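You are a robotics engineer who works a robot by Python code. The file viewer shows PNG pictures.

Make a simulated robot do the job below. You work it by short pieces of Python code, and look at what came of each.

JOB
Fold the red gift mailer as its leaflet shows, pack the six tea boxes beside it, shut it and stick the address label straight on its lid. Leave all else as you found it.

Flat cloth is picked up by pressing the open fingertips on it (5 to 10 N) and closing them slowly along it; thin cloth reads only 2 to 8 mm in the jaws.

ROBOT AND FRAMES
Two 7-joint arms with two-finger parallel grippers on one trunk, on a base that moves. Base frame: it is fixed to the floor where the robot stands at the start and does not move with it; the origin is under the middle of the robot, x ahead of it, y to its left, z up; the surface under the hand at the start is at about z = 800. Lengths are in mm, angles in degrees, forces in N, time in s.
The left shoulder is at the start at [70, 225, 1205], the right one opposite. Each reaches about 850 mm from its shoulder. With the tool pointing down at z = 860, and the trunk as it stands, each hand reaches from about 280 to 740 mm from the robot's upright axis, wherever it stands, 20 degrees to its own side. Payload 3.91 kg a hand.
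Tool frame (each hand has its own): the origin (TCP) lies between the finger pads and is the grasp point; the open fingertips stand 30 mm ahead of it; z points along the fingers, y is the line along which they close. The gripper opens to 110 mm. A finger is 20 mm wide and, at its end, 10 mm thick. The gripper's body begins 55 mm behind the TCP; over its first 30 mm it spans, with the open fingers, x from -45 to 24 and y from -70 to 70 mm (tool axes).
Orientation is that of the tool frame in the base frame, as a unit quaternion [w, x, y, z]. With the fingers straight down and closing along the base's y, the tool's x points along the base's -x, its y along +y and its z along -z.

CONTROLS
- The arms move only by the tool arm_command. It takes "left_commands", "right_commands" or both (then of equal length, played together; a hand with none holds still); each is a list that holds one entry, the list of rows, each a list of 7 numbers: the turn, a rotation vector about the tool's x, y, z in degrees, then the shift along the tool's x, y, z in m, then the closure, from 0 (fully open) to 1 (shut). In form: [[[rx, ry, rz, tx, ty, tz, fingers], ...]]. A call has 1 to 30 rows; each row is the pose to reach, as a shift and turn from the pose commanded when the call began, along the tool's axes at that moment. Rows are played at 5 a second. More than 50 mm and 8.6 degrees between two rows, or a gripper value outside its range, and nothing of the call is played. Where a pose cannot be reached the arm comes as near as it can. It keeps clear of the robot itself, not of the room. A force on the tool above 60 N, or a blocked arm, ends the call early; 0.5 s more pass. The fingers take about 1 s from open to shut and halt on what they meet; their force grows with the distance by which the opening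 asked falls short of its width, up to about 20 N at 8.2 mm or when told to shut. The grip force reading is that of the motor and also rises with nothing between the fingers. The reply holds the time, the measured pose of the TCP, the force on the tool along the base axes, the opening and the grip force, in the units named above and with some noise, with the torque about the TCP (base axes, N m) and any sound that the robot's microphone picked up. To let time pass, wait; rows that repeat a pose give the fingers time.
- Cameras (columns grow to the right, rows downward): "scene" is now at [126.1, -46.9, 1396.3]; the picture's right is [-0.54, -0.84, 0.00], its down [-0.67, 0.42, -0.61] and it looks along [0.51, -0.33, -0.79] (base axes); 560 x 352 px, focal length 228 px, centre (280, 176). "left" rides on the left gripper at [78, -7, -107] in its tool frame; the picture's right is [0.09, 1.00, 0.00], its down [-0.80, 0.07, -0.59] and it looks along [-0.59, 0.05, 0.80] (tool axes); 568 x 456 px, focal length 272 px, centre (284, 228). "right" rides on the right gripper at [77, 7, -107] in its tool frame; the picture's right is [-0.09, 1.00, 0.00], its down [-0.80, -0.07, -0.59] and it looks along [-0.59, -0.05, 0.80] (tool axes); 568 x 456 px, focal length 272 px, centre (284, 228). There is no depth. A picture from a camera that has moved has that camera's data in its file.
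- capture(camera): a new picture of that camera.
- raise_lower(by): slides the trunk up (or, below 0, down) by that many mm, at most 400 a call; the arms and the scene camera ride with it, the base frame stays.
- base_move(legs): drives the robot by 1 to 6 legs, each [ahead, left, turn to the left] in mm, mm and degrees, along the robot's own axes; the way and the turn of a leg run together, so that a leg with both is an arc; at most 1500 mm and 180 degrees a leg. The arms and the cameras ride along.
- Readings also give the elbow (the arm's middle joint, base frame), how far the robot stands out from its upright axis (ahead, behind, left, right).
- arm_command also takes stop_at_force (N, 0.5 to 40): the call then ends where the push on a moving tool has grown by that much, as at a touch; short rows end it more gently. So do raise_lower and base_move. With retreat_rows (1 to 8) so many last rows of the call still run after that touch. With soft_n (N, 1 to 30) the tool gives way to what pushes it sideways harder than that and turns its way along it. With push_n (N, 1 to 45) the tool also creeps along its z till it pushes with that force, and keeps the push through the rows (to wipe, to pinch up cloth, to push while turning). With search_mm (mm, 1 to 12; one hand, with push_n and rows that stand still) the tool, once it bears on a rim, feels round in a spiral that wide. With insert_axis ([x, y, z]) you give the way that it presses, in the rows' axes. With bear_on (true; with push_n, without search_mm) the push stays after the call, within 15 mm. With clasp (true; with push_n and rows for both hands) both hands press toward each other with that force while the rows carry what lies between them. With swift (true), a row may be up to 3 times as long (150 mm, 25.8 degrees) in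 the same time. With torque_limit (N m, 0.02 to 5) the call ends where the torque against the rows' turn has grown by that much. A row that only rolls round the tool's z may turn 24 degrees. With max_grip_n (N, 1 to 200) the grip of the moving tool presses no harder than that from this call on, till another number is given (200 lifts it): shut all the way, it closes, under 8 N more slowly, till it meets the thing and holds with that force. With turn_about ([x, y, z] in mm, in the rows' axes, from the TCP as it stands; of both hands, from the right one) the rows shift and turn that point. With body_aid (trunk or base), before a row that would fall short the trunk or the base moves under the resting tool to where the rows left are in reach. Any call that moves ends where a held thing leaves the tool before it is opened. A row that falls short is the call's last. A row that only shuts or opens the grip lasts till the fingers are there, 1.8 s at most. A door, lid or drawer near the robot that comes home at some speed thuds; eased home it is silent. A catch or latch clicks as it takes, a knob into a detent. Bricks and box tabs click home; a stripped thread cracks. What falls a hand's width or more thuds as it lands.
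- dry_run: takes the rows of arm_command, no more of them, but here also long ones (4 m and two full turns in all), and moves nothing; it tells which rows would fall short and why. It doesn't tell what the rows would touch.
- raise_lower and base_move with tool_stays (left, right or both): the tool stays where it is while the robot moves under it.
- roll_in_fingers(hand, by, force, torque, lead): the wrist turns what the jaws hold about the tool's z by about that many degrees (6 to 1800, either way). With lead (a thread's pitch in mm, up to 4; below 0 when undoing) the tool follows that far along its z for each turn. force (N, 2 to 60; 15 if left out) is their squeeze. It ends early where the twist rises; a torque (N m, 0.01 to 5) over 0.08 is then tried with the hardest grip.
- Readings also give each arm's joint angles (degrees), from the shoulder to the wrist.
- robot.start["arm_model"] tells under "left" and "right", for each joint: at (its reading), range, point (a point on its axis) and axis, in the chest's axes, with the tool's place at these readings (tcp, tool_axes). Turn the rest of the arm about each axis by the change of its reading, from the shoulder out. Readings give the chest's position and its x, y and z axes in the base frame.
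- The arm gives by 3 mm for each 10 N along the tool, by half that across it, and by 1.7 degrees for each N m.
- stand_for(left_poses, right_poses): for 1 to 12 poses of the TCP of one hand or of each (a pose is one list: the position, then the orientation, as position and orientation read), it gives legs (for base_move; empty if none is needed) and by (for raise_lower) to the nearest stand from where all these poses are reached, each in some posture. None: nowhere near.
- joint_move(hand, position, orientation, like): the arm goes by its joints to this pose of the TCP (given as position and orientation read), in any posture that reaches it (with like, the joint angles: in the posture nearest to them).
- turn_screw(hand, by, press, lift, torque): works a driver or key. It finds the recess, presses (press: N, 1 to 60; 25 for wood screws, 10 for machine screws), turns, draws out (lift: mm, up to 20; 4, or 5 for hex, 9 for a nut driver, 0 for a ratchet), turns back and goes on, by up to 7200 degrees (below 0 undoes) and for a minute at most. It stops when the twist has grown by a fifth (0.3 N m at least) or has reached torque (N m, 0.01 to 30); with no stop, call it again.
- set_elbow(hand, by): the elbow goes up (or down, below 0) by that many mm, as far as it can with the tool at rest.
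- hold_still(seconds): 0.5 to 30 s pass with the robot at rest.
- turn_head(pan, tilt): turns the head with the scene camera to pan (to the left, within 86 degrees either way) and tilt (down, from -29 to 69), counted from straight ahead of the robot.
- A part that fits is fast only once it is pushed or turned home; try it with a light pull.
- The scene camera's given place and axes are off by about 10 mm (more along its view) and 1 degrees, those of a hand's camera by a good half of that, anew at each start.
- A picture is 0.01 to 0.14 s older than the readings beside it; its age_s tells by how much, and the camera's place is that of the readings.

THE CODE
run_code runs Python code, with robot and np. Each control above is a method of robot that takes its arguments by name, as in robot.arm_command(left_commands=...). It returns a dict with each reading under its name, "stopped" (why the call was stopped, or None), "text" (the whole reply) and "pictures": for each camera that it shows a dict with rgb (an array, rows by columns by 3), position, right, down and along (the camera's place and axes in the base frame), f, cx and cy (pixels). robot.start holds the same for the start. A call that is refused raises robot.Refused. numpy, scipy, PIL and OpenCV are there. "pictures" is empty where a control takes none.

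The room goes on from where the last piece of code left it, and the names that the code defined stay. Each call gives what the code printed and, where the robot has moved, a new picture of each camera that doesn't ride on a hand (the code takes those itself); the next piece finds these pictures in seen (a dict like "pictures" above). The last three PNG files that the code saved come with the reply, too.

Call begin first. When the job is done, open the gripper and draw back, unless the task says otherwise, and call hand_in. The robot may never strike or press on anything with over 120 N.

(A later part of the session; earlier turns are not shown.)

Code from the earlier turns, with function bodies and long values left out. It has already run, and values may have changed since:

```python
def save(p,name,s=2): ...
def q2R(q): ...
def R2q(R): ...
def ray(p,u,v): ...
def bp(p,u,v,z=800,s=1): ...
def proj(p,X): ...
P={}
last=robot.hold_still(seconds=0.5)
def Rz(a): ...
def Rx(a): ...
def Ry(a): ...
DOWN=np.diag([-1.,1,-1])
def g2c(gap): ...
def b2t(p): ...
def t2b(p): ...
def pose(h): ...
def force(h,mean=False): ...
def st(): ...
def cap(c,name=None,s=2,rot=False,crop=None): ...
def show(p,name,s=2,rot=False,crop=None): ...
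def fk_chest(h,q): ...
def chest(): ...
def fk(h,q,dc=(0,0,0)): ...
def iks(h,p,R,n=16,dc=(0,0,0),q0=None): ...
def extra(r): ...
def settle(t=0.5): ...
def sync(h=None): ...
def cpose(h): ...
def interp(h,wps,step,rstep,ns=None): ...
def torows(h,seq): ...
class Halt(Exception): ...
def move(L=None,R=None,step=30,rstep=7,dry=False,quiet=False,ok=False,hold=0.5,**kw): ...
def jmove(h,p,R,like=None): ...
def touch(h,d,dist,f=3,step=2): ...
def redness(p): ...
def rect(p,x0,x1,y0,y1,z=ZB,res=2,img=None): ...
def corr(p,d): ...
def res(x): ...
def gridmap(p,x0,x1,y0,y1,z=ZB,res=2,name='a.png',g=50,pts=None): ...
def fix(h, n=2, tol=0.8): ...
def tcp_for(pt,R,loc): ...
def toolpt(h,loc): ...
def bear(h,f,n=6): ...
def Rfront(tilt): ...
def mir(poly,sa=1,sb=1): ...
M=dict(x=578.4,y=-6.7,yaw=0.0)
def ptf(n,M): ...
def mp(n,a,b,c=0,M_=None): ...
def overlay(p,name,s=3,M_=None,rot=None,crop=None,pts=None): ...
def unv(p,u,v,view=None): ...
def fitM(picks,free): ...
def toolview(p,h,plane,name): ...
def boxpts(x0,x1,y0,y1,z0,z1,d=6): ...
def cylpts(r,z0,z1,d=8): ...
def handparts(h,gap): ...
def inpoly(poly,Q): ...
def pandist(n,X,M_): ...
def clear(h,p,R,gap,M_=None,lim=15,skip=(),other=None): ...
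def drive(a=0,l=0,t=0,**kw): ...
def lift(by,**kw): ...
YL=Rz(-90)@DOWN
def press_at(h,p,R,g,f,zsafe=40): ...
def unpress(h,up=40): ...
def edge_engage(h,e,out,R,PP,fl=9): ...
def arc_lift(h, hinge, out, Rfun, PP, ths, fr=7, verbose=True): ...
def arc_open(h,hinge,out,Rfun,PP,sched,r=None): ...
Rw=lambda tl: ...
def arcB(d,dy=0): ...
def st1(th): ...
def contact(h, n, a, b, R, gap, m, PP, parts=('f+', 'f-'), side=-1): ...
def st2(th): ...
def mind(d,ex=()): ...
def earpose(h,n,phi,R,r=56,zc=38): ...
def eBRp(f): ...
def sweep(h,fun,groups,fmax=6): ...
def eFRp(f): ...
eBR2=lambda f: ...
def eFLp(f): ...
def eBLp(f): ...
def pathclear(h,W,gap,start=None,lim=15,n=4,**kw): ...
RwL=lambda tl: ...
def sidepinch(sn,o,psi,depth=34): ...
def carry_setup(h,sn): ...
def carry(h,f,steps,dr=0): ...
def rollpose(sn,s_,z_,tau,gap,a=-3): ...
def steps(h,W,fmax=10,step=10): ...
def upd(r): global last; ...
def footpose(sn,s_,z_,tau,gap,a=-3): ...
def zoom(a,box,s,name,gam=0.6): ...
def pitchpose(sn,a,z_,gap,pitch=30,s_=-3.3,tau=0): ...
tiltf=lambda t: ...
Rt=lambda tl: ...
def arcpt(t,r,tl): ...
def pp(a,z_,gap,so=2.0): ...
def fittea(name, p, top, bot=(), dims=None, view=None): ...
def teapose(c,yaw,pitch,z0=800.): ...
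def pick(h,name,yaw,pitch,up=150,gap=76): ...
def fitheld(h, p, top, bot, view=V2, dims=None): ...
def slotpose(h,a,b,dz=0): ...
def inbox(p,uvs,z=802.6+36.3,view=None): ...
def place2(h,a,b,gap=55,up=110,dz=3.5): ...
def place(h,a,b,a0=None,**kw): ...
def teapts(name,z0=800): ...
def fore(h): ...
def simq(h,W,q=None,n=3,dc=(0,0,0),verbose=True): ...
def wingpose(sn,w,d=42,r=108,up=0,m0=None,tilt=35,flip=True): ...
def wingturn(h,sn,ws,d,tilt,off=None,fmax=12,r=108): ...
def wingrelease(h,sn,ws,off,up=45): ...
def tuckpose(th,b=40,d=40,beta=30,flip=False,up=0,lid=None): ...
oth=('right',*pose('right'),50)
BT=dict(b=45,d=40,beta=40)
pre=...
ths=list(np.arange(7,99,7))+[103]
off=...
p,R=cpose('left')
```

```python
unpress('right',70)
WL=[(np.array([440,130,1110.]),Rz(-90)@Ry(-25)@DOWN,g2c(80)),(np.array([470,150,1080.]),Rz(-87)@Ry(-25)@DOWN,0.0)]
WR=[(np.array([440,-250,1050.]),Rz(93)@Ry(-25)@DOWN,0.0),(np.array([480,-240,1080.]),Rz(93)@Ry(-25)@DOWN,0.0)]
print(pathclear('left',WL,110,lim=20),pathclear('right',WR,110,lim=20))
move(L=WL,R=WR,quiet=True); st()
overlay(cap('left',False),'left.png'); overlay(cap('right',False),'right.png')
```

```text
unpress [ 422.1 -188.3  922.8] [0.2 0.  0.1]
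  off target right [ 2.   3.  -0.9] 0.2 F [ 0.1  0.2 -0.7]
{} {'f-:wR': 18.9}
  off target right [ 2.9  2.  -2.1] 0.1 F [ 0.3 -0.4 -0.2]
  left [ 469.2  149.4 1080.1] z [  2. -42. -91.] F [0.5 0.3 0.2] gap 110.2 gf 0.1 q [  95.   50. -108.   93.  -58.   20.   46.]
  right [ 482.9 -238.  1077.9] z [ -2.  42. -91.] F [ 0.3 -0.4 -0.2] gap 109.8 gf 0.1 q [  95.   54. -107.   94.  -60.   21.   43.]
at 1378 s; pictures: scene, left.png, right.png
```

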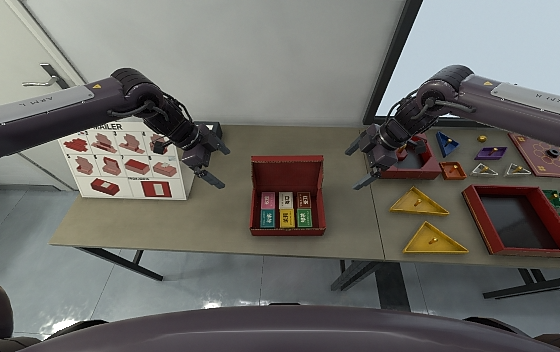

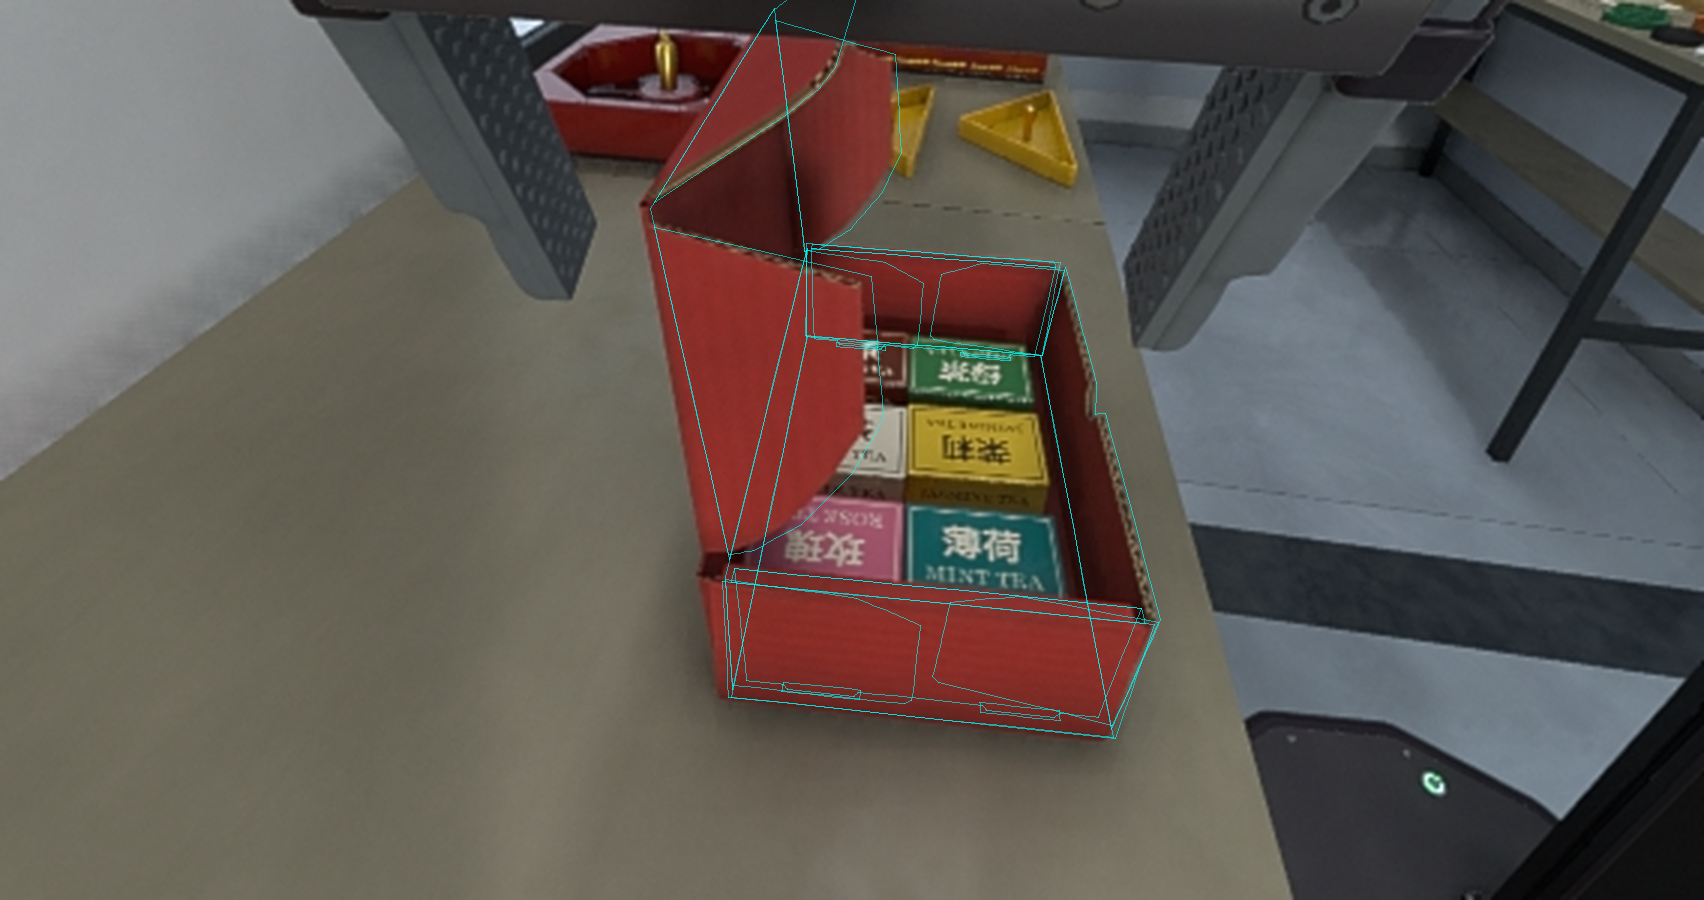

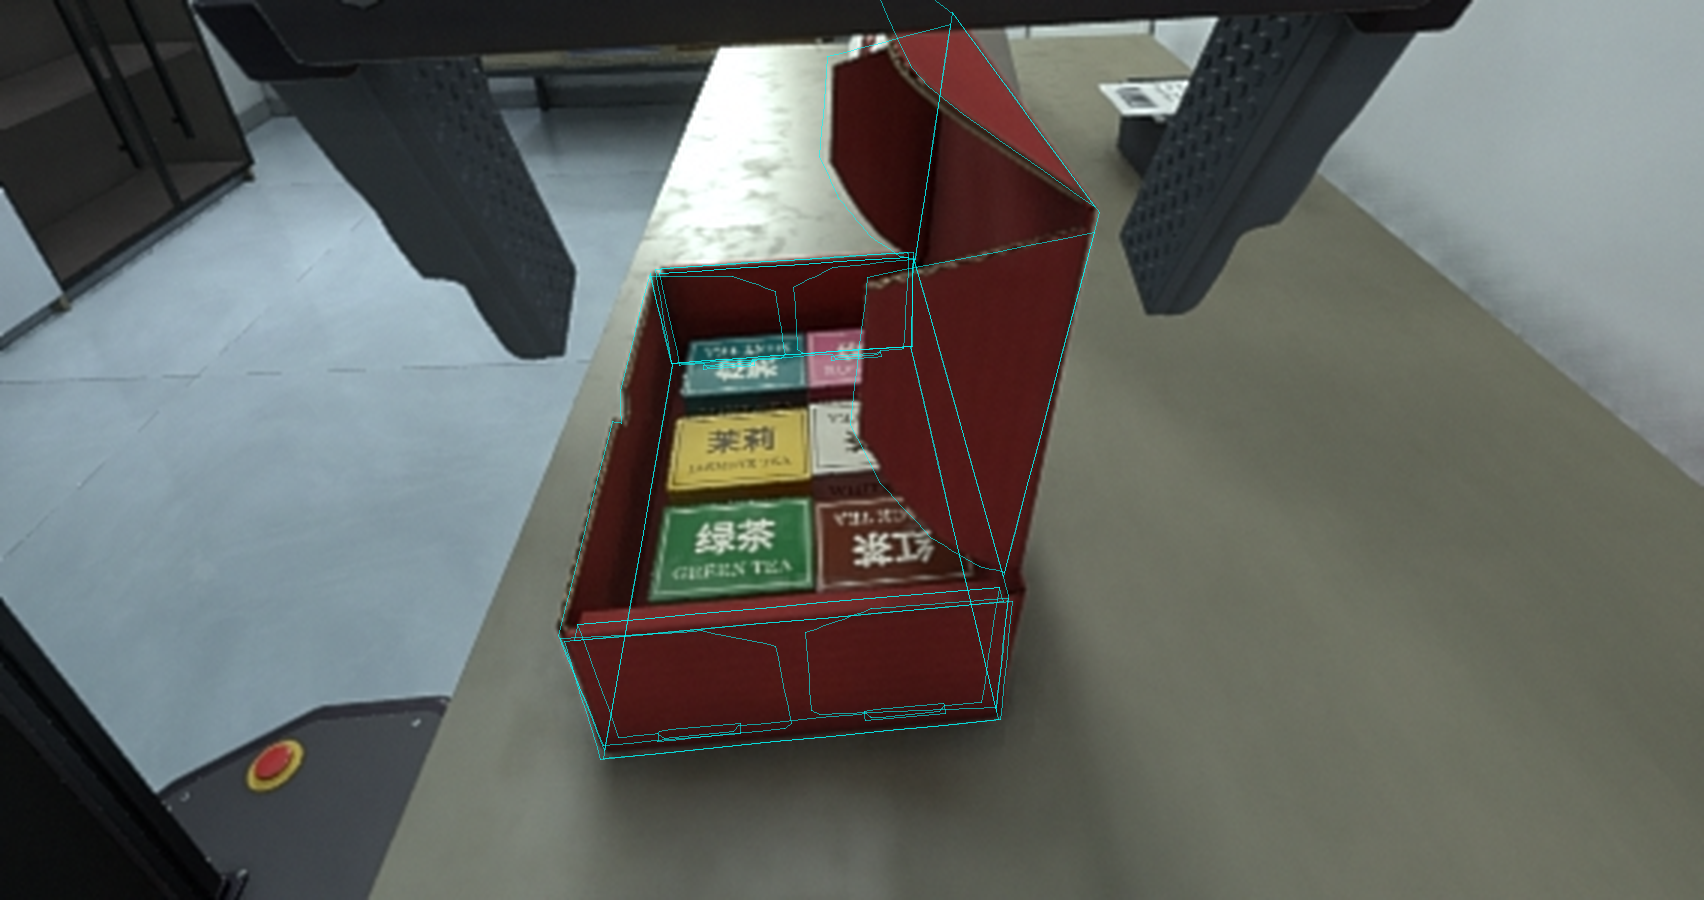

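```python
pr,pl=P['right'],P['left']
fitM([(pl,'B',151.5,120,706,573),(pl,'base',79,123.3,724,695),(pl,'base',-79,123.3,1116,738),(pl,'F',-152,120,1154,620),(pl,'lid',306.5,112,648,207),(pl,'wL',279,176,862,281),
      (pr,'B',151.5,-120,1021,591),(pr,'base',79,-123.3,1003,717),(pr,'base',-79,-123.3,603,755),(pr,'F',-152,-120,562,628),(pr,'lid',306.5,-112,1094,212),(pr,'wR',279,-176,869,283)],['x','y','yaw','F','B','lid','wL','wR'])
def lidframe(al,b=0,hs=0):
    ea=Rz(M['yaw'])@np.array([1,0,0.]); ez=np.array([0,0,1.])
    H=mp('base',79+72.5*np.cos(np.radians(M['B']))+hs,b); H[2]=873.8
    c,s=np.cos(np.radians(al)),np.sin(np.radians(al)); return H,-ea*c+ez*s,ea*s+ez*c
def straddle(al,th,psi,g=None,d=37,b=0,hs=0,show=False):
    H,U,N=lidframe(al,b,hs); t_,ps=np.radians(th),np.radians(psi)
    k=1.3+(10*np.sin(ps-t_) if psi>th else 0)
    A=np.array([155+d*np.cos(t_)+k*np.sin(t_),-d*np.sin(t_)+k*np.cos(t_)]); gt=(1.3-A[1])/np.sin(ps)
    g=gt if g is None else g
    y=U*np.cos(ps)-N*np.sin(ps); z=-(N*np.cos(ps)+U*np.sin(ps)); R=np.stack([np.cross(y,z),y,z],1)
    tip=H+A[0]*U+A[1]*N-y*g/2
    if show: print('A',A,'B',A-g*np.array([np.cos(ps),-np.sin(ps)]),'g',round(g,1),'lean fwd',psi-al)
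    return tip-z*30,R,g2c(g)
def Mat(al,th): return dict(M,lid=180-M['B']-al,tuck=th)
al0=180-M['B']-M['lid']; print('alpha',al0)
PH1=[(al0,57,88,50),(92,70,84,50),(87,82,76,49),(81,94,67,48),(75,105,55,None)]
for s_ in PH1+[(a_,105,55,None) for a_ in (55,35,18)]:
    p,R,g=straddle(*s_,show=True); print('  ',p,clear('right',p,R,110*(1-g),Mat(*s_[:2]),lim=12))
p,R,g=straddle(*PH1[0])
pre=[(np.array([490,-170,1130.]),Rz(93)@DOWN,g2c(50)),(p+[0,0,55],R)]
print(pathclear('right',pre,50,lim=20))
simq('right',pre+[straddle(*s_)[:2] for s_ in PH1+[(a_,105,55,None) for a_ in (55,35,18)]])
```

```text
{'x': 449.5, 'y': -46.1, 'yaw': 2.8, 'F': 87.7, 'B': 85.4, 'lid': 0.0, 'wL': 92.9, 'wR': 93.5} res [-0.1 -0.9 -0.8 -0.6  2.4 -0.4  0.2 -0.1  0.4  0.1 -1.2 -0.  -0.5 -0.5  1.8 -0.3 -0.2  0.1  0.  -0.9 -0.9  0.5  0.3 -0. ]
alpha 94.5490929799292
A [180.6 -27.5] B [178.8  22.5] g 50 lean fwd -6.549092979929199
   [ 549.3  -41.2 1082.9] {'f+:tuck': 0.0}
A [171.1 -33.5] B [165.9  16.2] g 50 lean fwd -8
   [ 535.6  -41.9 1072.2] {'f+:tuck': 0.0}
A [161.4 -36.5] B [149.6  11.1] g 49 lean fwd -11
   [ 519.1  -42.7 1057.9] {'f+:tuck': 0.0, 'f-:lid': 8.4}
A [153.7 -37. ] B [135.    7.2] g 48 lean fwd -14
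   [ 504.2  -43.4 1043.1] {'f+:tuck': 0.0, 'f-:lid': 4.4}
A [146.7 -36.1] B [120.5   1.3] g 45.6 lean fwd -20
   [ 493.1  -43.9 1026.5] {'f+:tuck': 0.0, 'f-:lid': 0.0}
A [146.7 -36.1] B [120.5   1.3] g 45.6 lean fwd 0
   [ 443.4  -46.4 1003.3] {'f+:tuck': 0.0, 'f-:lid': 0.0}
A [146.7 -36.1] B [120.5   1.3] g 45.6 lean fwd 20
   [404.7 -48.3 964.4] {'f+:tuck': 0.0, 'f-:lid': 0.0}
A [146.7 -36.1] B [120.5   1.3] g 45.6 lean fwd 37
   [383.9 -49.3 922.5] {'f+:F': 8.6, 'f+:tuck': 0.0, 'f-:lid': 0.0}
{}
[ 105   29 -110   88  -78   14   59] err 0.0 margin 6 j 5 elbow [ 313 -391 1445]
[ 103  -11 -127   39  -80   43   47] err 0.1 margin 4 j 5 elbow [ 325 -191 1435]
[  97  -11 -128   38  -74   40   50] err 0.0 margin 10 j 5 elbow [ 329 -190 1405]
[  97   -9 -126   42  -74   38   52] err 0.0 margin 10 j 5 elbow [ 332 -200 1404]
[  96   -8 -126   44  -74   39   53] err 0.0 margin 10 j 5 elbow [ 333 -202 1398]
[  94   -9 -127   44  -74   41   53] err 0.0 margin 10 j 5 elbow [ 333 -201 1390]
[  91  -15 -139   36  -73   55   50] err 0.0 margin 8 j 2 elbow [ 324 -172 1371]
[  97    6 -122   82  -59   11   77] err 0.0 margin 25 j 3 elbow [ 342 -277 1406]
[  94    7 -127   99  -54  -22   91] err 0.0 margin 20 j 3 elbow [ 343 -280 1389]
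[  85    0 -134   99  -54  -48  101] err 0.0 margin 13 j 3 elbow [ 338 -247 1340]
at 1378 s; pictures: none, as the robot has not moved
```

```python
PH1=[(al0,57,90,52),(92,70,87,50),(87,82,81,47),(81,94,74,44),(75,105,66,None)]
PH2=[(68,105,62,None),(61,105,58,None),(55,105,55,None)]
p,R,g=straddle(*PH1[0]); pre=[(np.array([490,-170,1130.]),Rz(93)@DOWN,g2c(52)),(p+[0,0,45],R)]
simq('right',pre+[straddle(*s_)[:2] for s_ in PH1+PH2])
def backstop(off=1.0,z=55,b=10,lean=12,gap=80):
    R=Rz(M['yaw']+180)@Ry(-lean)@DOWN
    pt=mp('base',79+z/np.tan(np.radians(M['B']))+1.3+off,b); pt[2]=801.3+z
    return tcp_for(pt,R,[-10,0,30]),R,g2c(gap)
pb,Rb,gb=backstop()
for al in (55,35,18):
    p,R,g=straddle(al,105,55); print(al,clear('left',pb,Rb,80,Mat(al,105),other=('right',p,R,46),lim=25))
preL=[(np.array([560,170,1060.]),Rz(-120)@DOWN,g2c(80)),(np.array([610,130,990.]),Rz(-170)@DOWN),(pb+[45,20,50],Rb),(pb+[15,0,0],Rb)]
print(pathclear('left',preL,80,M_=Mat(55,105),other=('right',*straddle(55,105,55)[:2],46),lim=25))
simq('left',preL+[(pb,Rb)])
```

```text
[ 105   29 -110   88  -78   14   59] err 0.0 margin 6 j 5 elbow [ 313 -391 1445]
[ 102   -7 -121   43  -79   35   49] err 0.0 margin 5 j 5 elbow [ 330 -206 1431]
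[  97   -8 -123   42  -75   33   51] err 0.0 margin 9 j 5 elbow [ 332 -204 1407]
[  97   -5 -121   49  -74   30   55] err 0.0 margin 10 j 5 elbow [ 336 -220 1409]
[  97   -2 -119   55  -72   27   58] err 0.0 margin 12 j 5 elbow [ 339 -234 1406]
[  96    0 -119   59  -71   25   61] err 0.0 margin 13 j 5 elbow [ 340 -243 1402]
[  94    0 -119   60  -71   26   61] err 0.0 margin 13 j 5 elbow [ 341 -244 1394]
[  94    4 -117   69  -68   19   67] err 0.0 margin 16 j 5 elbow [ 342 -264 1395]
[  94    6 -117   76  -66   13   71] err 0.0 margin 18 j 5 elbow [ 343 -277 1393]
[  93    8 -117   81  -64    7   74] err 0.0 margin 20 j 5 elbow [ 343 -286 1389]
55 {'f+:B': 0.0, 'f+:lid': 3.0, 'f-:B': 0.0, 'f-:lid': 3.0, 'wrist:other': 39.3}
35 {'f+:B': 0.0, 'f+:lid': 3.7, 'f-:B': 0.0, 'f-:lid': 3.7}
18 {'f+:B': 0.0, 'f+:lid': 4.5, 'f-:B': 0.0, 'f-:lid': 4.5}
{'f+:B': 14.7, 'f+:lid': 17.6, 'f-:B': 14.7, 'f-:lid': 17.6}
[ 100   18 -127   60  -65   25   11] err 0.0 margin 19 j 5 elbow [ 300  265 1420]
[  86   -4 -147   26  -52   46  -34] err 0.1 margin 0 j 3 elbow [ 315  157 1342]
[  76  -17 -147   17  -48   48  -31] err 40.9 margin 0 j 3 elbow [ 295   89 1298]
[  71  -19 -147   16  -46   44  -29] err 39.6 margin 0 j 3 elbow [ 282   80 1271]
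[  71  -19 -147   16  -48   44  -29] err 32.0 margin 0 j 3 elbow [ 281   77 1271]
at 1378 s; pictures: none, as the robot has not moved
```

```python
for dc in ((60,0,-100),(90,20,-70)):
    print(dc)
    q=simq('left',preL[:1],dc=dc,verbose=False); simq('left',preL[1:]+[(pb,Rb)],q=q,dc=dc)
    q=simq('right',pre[:1],dc=dc,verbose=False); simq('right',pre[1:]+[straddle(*s_)[:2] for s_ in [PH1[0],PH1[-1],(55,105,55),(35,105,55),(18,105,55)]],q=q,dc=dc)
```

```text
(60, 0, -100)
[ 107   15 -130   67  -62   28  -30] err 0.0 margin 17 j 3 elbow [ 359  249 1353]
[  94  -16 -146   36  -60   56  -30] err 0.0 margin 1 j 3 elbow [ 368   94 1283]
[  89  -15 -140   40  -59   46  -27] err 0.0 margin 7 j 3 elbow [ 369   98 1262]
[  91  -11 -135   47  -60   40  -26] err 0.0 margin 12 j 2 elbow [ 373  115 1270]
[ 118    2 -114   68  -82   38   62] err 0.0 margin 2 j 5 elbow [ 372 -257 1413]
[ 114    3 -117   71  -76   35   65] err 0.0 margin 8 j 5 elbow [ 380 -261 1395]
[ 110    9 -114   85  -73   30   75] err 0.0 margin 11 j 5 elbow [ 388 -288 1373]
[ 108   13 -113  102  -68   14   89] err 0.0 margin 16 j 5 elbow [ 388 -311 1367]
[ 107    8 -118  118  -66  -16  108] err 0.0 margin 18 j 5 elbow [ 393 -287 1358]
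[ 100   -8 -127  119  -75  -39  131] err 0.0 margin 9 j 5 elbow [ 391 -205 1322]
(90, 20, -70)
[ 104   17 -128   75  -61   22  -25] err 0.0 margin 19 j 3 elbow [ 388  280 1371]
[  92  -13 -136   42  -62   45  -29] err 0.0 margin 10 j 2 elbow [ 400  124 1304]
[  86  -14 -134   44  -60   37  -25] err 0.0 margin 9 j 2 elbow [ 398  122 1276]
[  87  -11 -130   51  -61   32  -24] err 0.0 margin 12 j 2 elbow [ 402  137 1282]
[ 114   11 -109   81  -81   30   68] err 0.0 margin 3 j 5 elbow [ 409 -282 1426]
[ 110   11 -113   83  -76   27   70] err 0.0 margin 8 j 5 elbow [ 416 -281 1408]
[ 106   14 -113   94  -72   22   79] err 0.0 margin 12 j 5 elbow [ 421 -298 1383]
[ 104   17 -113  109  -67    6   91] err 0.0 margin 17 j 5 elbow [ 421 -312 1374]
[ 101    9 -120  123  -68  -24  111] err 0.0 margin 16 j 5 elbow [ 429 -273 1358]
[  93   -9 -131  120  -80  -46  138] err 0.0 margin 4 j 5 elbow [ 422 -178 1311]
at 1378 s; pictures: none, as the robot has not moved
```

```python
def backstop(off=1.0,lean=45,b=-32,z=19):
    R=Rz(M['yaw'])@Ry(90-M['B'])@Rx(-lean)@YL
    pt=mp('base',79+z/np.tan(np.radians(M['B']))+1.3+off,b); pt[2]=801.3+z
    return tcp_for(pt,R,[0,-68,30]),R,0.0
pb,Rb,gb=backstop(); print(pb,Rb)
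for al in (55,35,18):
    p,R,g=straddle(al,105,55); print(al,clear('left',pb,Rb,110,Mat(al,105),other=('right',p,R,46),lim=25))
preL=[(np.array([590,170,1040.]),Rz(M['yaw'])@Rx(-35)@YL,0.0),(pb+[25,50,70],Rb),(pb+[15,0,0],Rb)]
print(pathclear('left',preL,110,M_=Mat(55,105),other=('right',*straddle(55,105,55)[:2],46),lim=30))
for dc in ((0,0,0),(40,20,-70)):
    print(dc)
    simq('left',preL+[(pb,Rb)],dc=dc)
    q=simq('right',pre[:1],dc=dc,verbose=False); simq('right',pre[1:]+[straddle(*s_)[:2] for s_ in [PH1[0],PH1[-1],(55,105,55),(35,105,55),(18,105,55)]],q=q,dc=dc)
```

```text
[602.2 -49.4 836.1] [[-0.1  1.  -0. ]
 [ 0.7  0.  -0.7]
 [-0.7 -0.1 -0.7]]
55 {'f+:table': 2.7, 'f-:base': 12.2, 'f-:B': 0.0, 'f-:lid': 0.0, 'f-:table': 12.2, 'body:B': 11.8, 'body:lid': 12.5}
35 {'f+:table': 2.7, 'f-:base': 12.2, 'f-:B': 0.0, 'f-:lid': 0.0, 'f-:table': 12.2, 'body:B': 11.8, 'body:lid': 13.2}
18 {'f+:table': 2.7, 'f-:base': 12.2, 'f-:B': 0.0, 'f-:lid': 0.0, 'f-:table': 12.2, 'body:B': 11.8, 'body:lid': 13.8}
{'cam:leaflet': 29.0, 'f-:B': 12.7, 'f-:lid': 13.3, 'f+:table': 2.7, 'f-:table': 12.2, 'body:B': 26.7, 'body:lid': 27.3, 'f-:base': 23.7}
(0, 0, 0)
[  88   26 -118   44  -48   50   34] err 0.0 margin 29 j 3 elbow [ 287  303 1359]
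[  63   -3 -134    7    0   58   76] err 29.4 margin 5 j 4 elbow [ 279  153 1233]
[  57   -8 -134    7    0   46   75] err 54.6 margin 5 j 4 elbow [ 260  130 1208]
[  57   -8 -134    7    0   48   74] err 45.4 margin 5 j 4 elbow [ 259  130 1206]
[ 102   -7 -121   43  -79   35   49] err 0.0 margin 5 j 5 elbow [ 330 -206 1431]
[  97   -8 -123   42  -75   33   51] err 0.0 margin 9 j 5 elbow [ 332 -204 1407]
[  94    0 -118   59  -72   25   60] err 0.0 margin 12 j 5 elbow [ 341 -244 1391]
[  93    8 -116   81  -65    6   74] err 0.0 margin 19 j 5 elbow [ 343 -288 1386]
[  89   10 -122   99  -58  -25   88] err 0.0 margin 25 j 3 elbow [ 342 -296 1368]
[  82    4 -130   99  -55  -51   96] err 0.0 margin 17 j 3 elbow [ 337 -266 1325]
(40, 20, -70)
[  95   39 -108   68  -56   39   38] err 0.0 margin 28 j 5 elbow [ 293  377 1324]
[  74    5 -112   29  -36   51   47] err 0.0 margin 27 j 4 elbow [ 344  214 1221]
[  61   -9 -134    7   -1   59   78] err 4.2 margin 5 j 4 elbow [ 311  143 1157]
[  67   -3 -134   23    0   52   78] err 0.0 margin 13 j 3 elbow [ 328  177 1180]
[ 112    4 -114   65  -83   33   57] err 0.0 margin 1 j 5 elbow [ 363 -246 1417]
[ 109    5 -116   66  -77   31   60] err 0.0 margin 7 j 5 elbow [ 370 -248 1399]
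[ 104   10 -115   81  -74   26   70] err 0.0 margin 10 j 5 elbow [ 375 -277 1377]
[ 103   16 -114   99  -68    9   83] err 0.0 margin 16 j 5 elbow [ 373 -306 1370]
[ 101   13 -120  115  -64  -21  100] err 0.0 margin 20 j 5 elbow [ 377 -294 1356]
[  93    1 -128  116  -71  -47  119] err 0.0 margin 13 j 5 elbow [ 382 -233 1312]
at 1378 s; pictures: none, as the robot has not moved
```

```python
pb,Rb,gb=backstop(b=-10,z=26,lean=40)
preL=[(np.array([590,150,1030.]),Rz(M['yaw'])@Rx(-30)@YL,0.0),(pb+[22,50,70],Rb),(pb+[12,0,0],Rb)]
print(clear('left',pb,Rb,110,Mat(55,105),lim=15))
BB=15
p,R,g=straddle(*PH1[0],b=BB); pre=[(np.array([490,-150,1110.]),Rz(93)@Ry(-8)@DOWN,g2c(52)),(p+[0,0,40],R)]
for dc in ((70,30,-85),):
    simq('left',preL+[(pb,Rb)],dc=dc)
    q=simq('right',pre[:1],dc=dc); simq('right',pre[1:]+[straddle(*s_,b=BB)[:2] for s_ in [PH1[0],PH1[-1],(55,105,55),(35,105,55),(18,105,55)]],q=q,dc=dc)
```

```text
{'f+:table': 10.3, 'f-:B': 0.0, 'f-:lid': 0.0, 'body:B': 12.0, 'body:lid': 12.4}
[  96   41 -106   80  -58   29   45] err 0.0 margin 26 j 5 elbow [ 316  396 1316]
[  79   17 -105   52  -44   36   47] err 0.0 margin 40 j 2 elbow [ 369  287 1232]
[  71    6 -108   39  -38   36   47] err 0.0 margin 29 j 2 elbow [ 368  227 1189]
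[  70    9 -107   45  -38   32   47] err 0.0 margin 32 j 2 elbow [ 366  244 1189]
[ 111   44 -102  109  -80   19   66] err 0.0 margin 4 j 5 elbow [ 337 -431 1376]
[ 113    8 -109   74  -84   31   63] err 0.0 margin 0 j 5 elbow [ 391 -255 1409]
[ 111    8 -112   76  -78   29   66] err 0.0 margin 6 j 5 elbow [ 396 -256 1395]
[ 106   13 -112   89  -74   25   76] err 0.0 margin 10 j 5 elbow [ 401 -279 1372]
[ 105   16 -112  106  -69    9   88] err 0.0 margin 15 j 5 elbow [ 400 -299 1365]
[ 103   11 -118  121  -68  -21  108] err 0.0 margin 16 j 5 elbow [ 407 -271 1353]
[  96   -6 -128  120  -78  -44  132] err 0.0 margin 6 j 5 elbow [ 406 -185 1312]
at 1378 s; pictures: none, as the robot has not moved
```

```python
move(L=[(np.array([440,130,1100.]),Rz(-87)@Ry(-25)@DOWN)],R=[(np.array([420,-250,1170.]),Rz(93)@Ry(-12)@DOWN)],quiet=True)
drive(70,27); lift(-55); st()
print(pathclear('right',pre,60,lim=20))
for w_ in pre: move(R=[w_],quiet=True); print(np.round(last['right_joint angles']),b2t(last['right_elbow']))
fix('right')
cap('right',False); overlay(P['right'],'right.png'); overlay(cap('left',False),'left.png')
```

```text
off target right [ 1.6 -2.  -2.7] 0.4 F [ 0.1 -0.2 -0.1]
 None
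robot [ 27.1 -30.5   0. ] 3.1000000000000014
 None
chest [  31.   -26.8 1327.3]
  left [ 507.1  159.3 1045.1] z [  2. -42. -91.] F [ 0.2 -0.   0. ] gap 110.2 gf 0.0 q [  98.   52. -107.  102.  -59.   18.   52.]
  right [ 489.9 -221.1 1112.6] z [ -1.  21. -98.] F [-0.4 -0.1 -0.5] gap 109.8 gf 0.1 q [ 113.   58. -110.  112.  -75.   18.   55.]
{'f-:tuck': 19.8, 'f+:tuck': 19.7}
  off target right [-2.8  1.2  0.6] 0.3 F [-0.4 -0.  -0.2]
[ 114.   43. -110.  111.  -73.   18.   68.] [ 334.3 -427.4 1411.6]
  off target right [-2.3  1.7 -1.2] 0.1 F [ 0.2 -0.2  0.1]
[ 115.    8. -117.   78.  -74.   33.   69.] [ 384.6 -252.5 1446.7]
at 1390 s; pictures: scene, right.png, left.png
```

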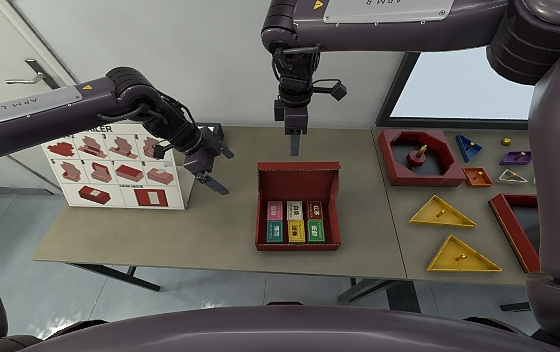

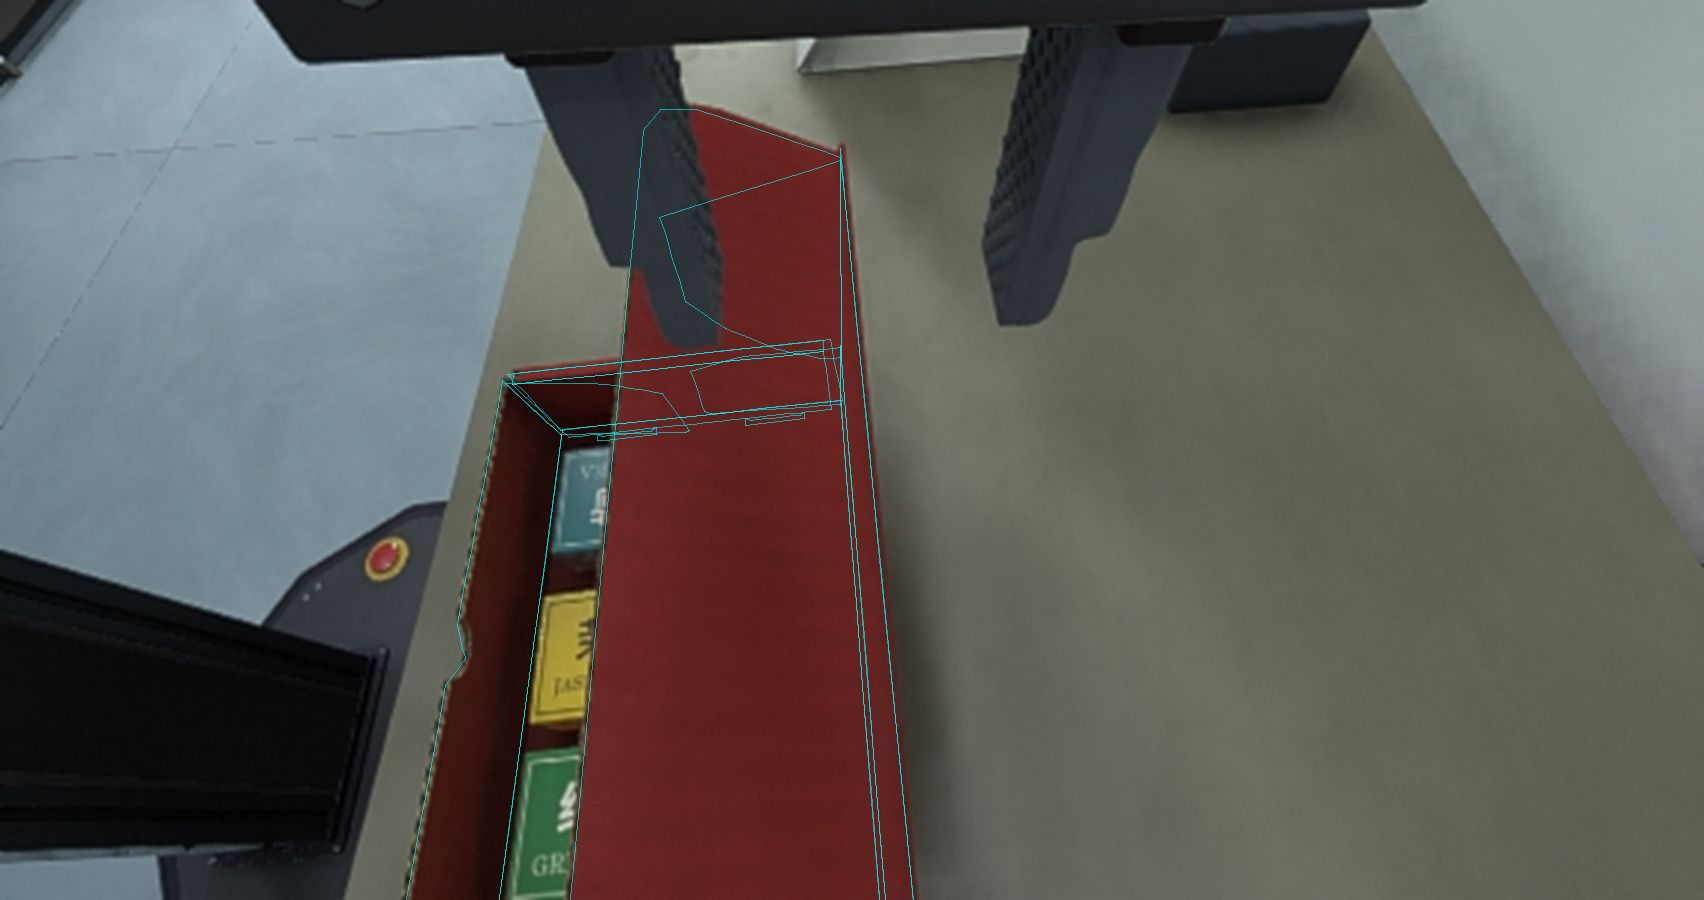

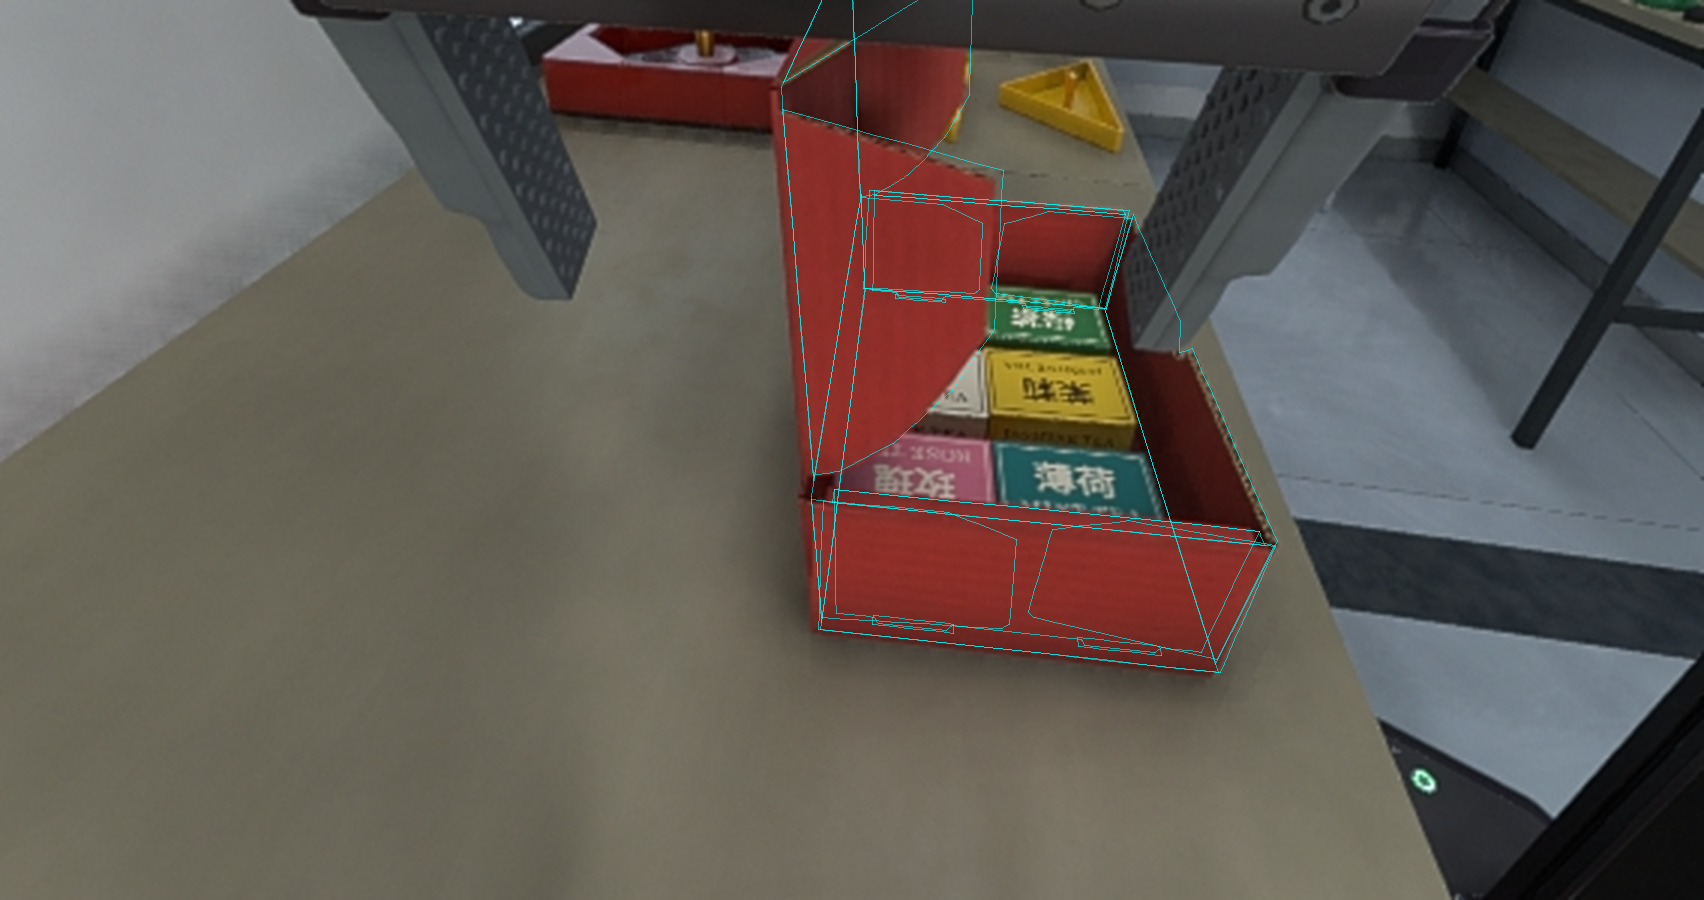

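```python
move(L=[(np.array([480,160,1075.]),Rz(-87)@Ry(-38)@DOWN)],quiet=True)
def runstr(seq,fmax=14,**kw):
    for s_ in seq:
        move(R=[straddle(*s_,b=BB,**kw)],step=8,rstep=5,quiet=True,hold=0,ok=True); r=last; settle(); F=force('right',True)
        H,U,N=lidframe(s_[0]); print(s_,F,'u',round(F@U,1),'n',round(F@N,1),'gap',last['right_finger_gap'],'err',pose('right')[0]-cpose('right')[0],r['stopped'] or '')
        if np.linalg.norm(F)>fmax: raise Halt('force')
runstr(PH1)
overlay(cap('left',False),'left.png',M_=Mat(75,105)); overlay(cap('right',False),'right.png',M_=Mat(75,105))
```

```text
(94.5490929799292, 57, 90, 52) [-0.1 -0.2 -0.1] u -0.1 n -0.1 gap 51.4 err [ 1.3 -1.6  2.9] 
(92, 70, 87, 50) [ 0.7 -0.5  1.1] u 1.1 n 0.6 gap 50.5 err [ 1.  -0.4  1.9] 
(87, 82, 81, 47) [-0.6  1.9  2.3] u 2.3 n -0.4 gap 47.3 err [ 0.9 -0.8  1.2] 
(81, 94, 74, 44) [-0.6  2.   4.2] u 4.3 n 0.2 gap 44.3 err [ 1.5 -1.3  3.7] 
(75, 105, 66, None) [-1.1  0.4  4.6] u 4.8 n 0.1 gap 41.2 err [ 0.3 -2.1  3. ]
at 1400 s; pictures: scene, left.png, right.png
```

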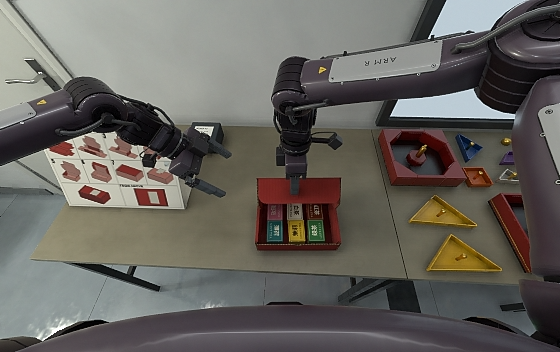

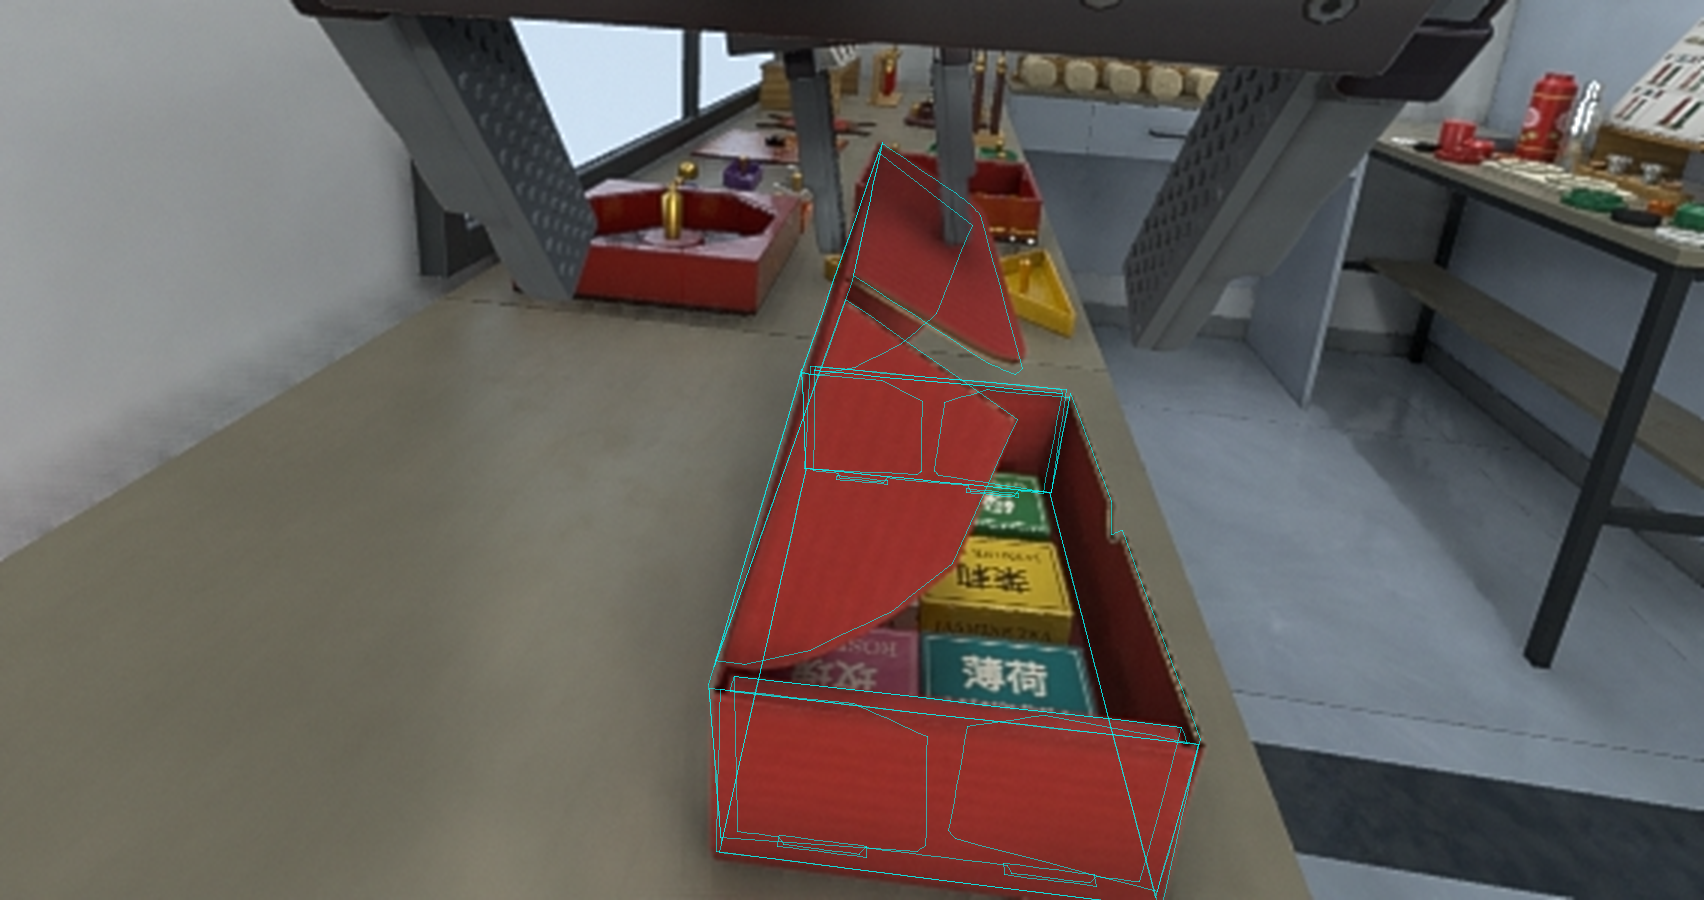

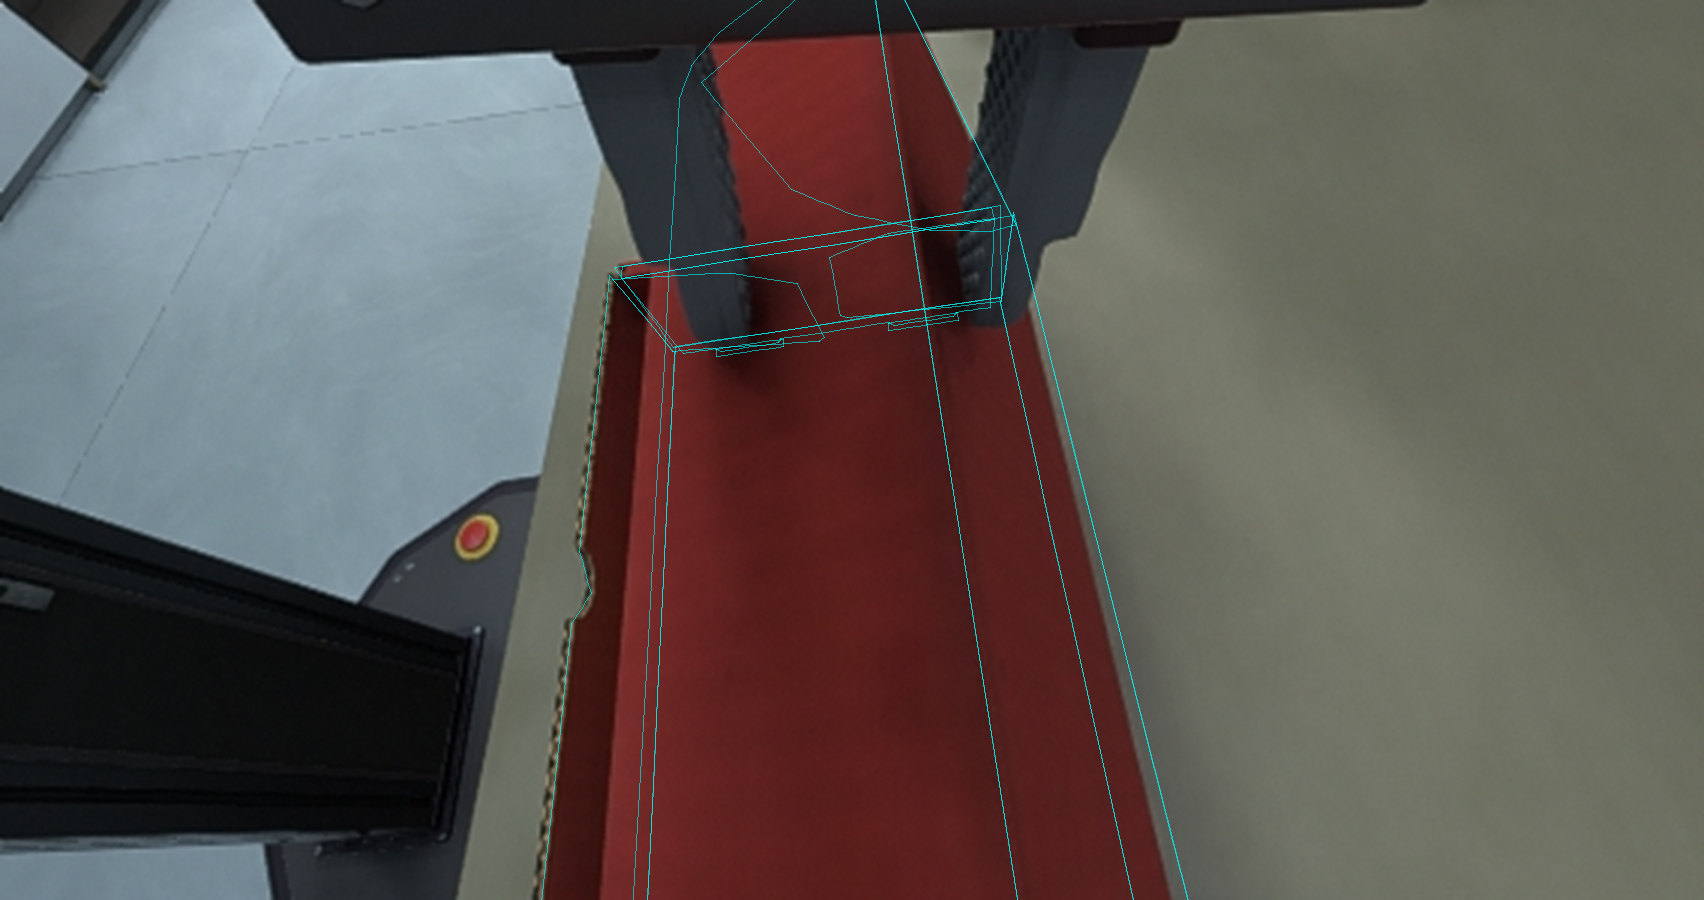

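```python
runstr([(69,107,62,None),(62,108,58,None),(55,108,55,None)])
overlay(cap('left',False),'left.png',M_=Mat(55,104)); overlay(cap('right',False),'right.png',M_=Mat(55,104),s=2,crop=(0,0,568,330))
```

```text
(69, 107, 62, None) [-0.8  0.6  4.7] u 4.6 n 0.9 gap 42.3 err [ 0.2 -1.8  2.8] 
(62, 108, 58, None) [0.4 0.8 2.7] u 2.2 n 1.6 gap 43.5 err [ 0.3 -1.9  1.9] 
(55, 108, 55, None) [-0.2  1.   3.9] u 3.3 n 2.1 gap 45.7 err [ 0.9 -2.1  2.2]
at 1405 s; pictures: scene, left.png, right.png
```

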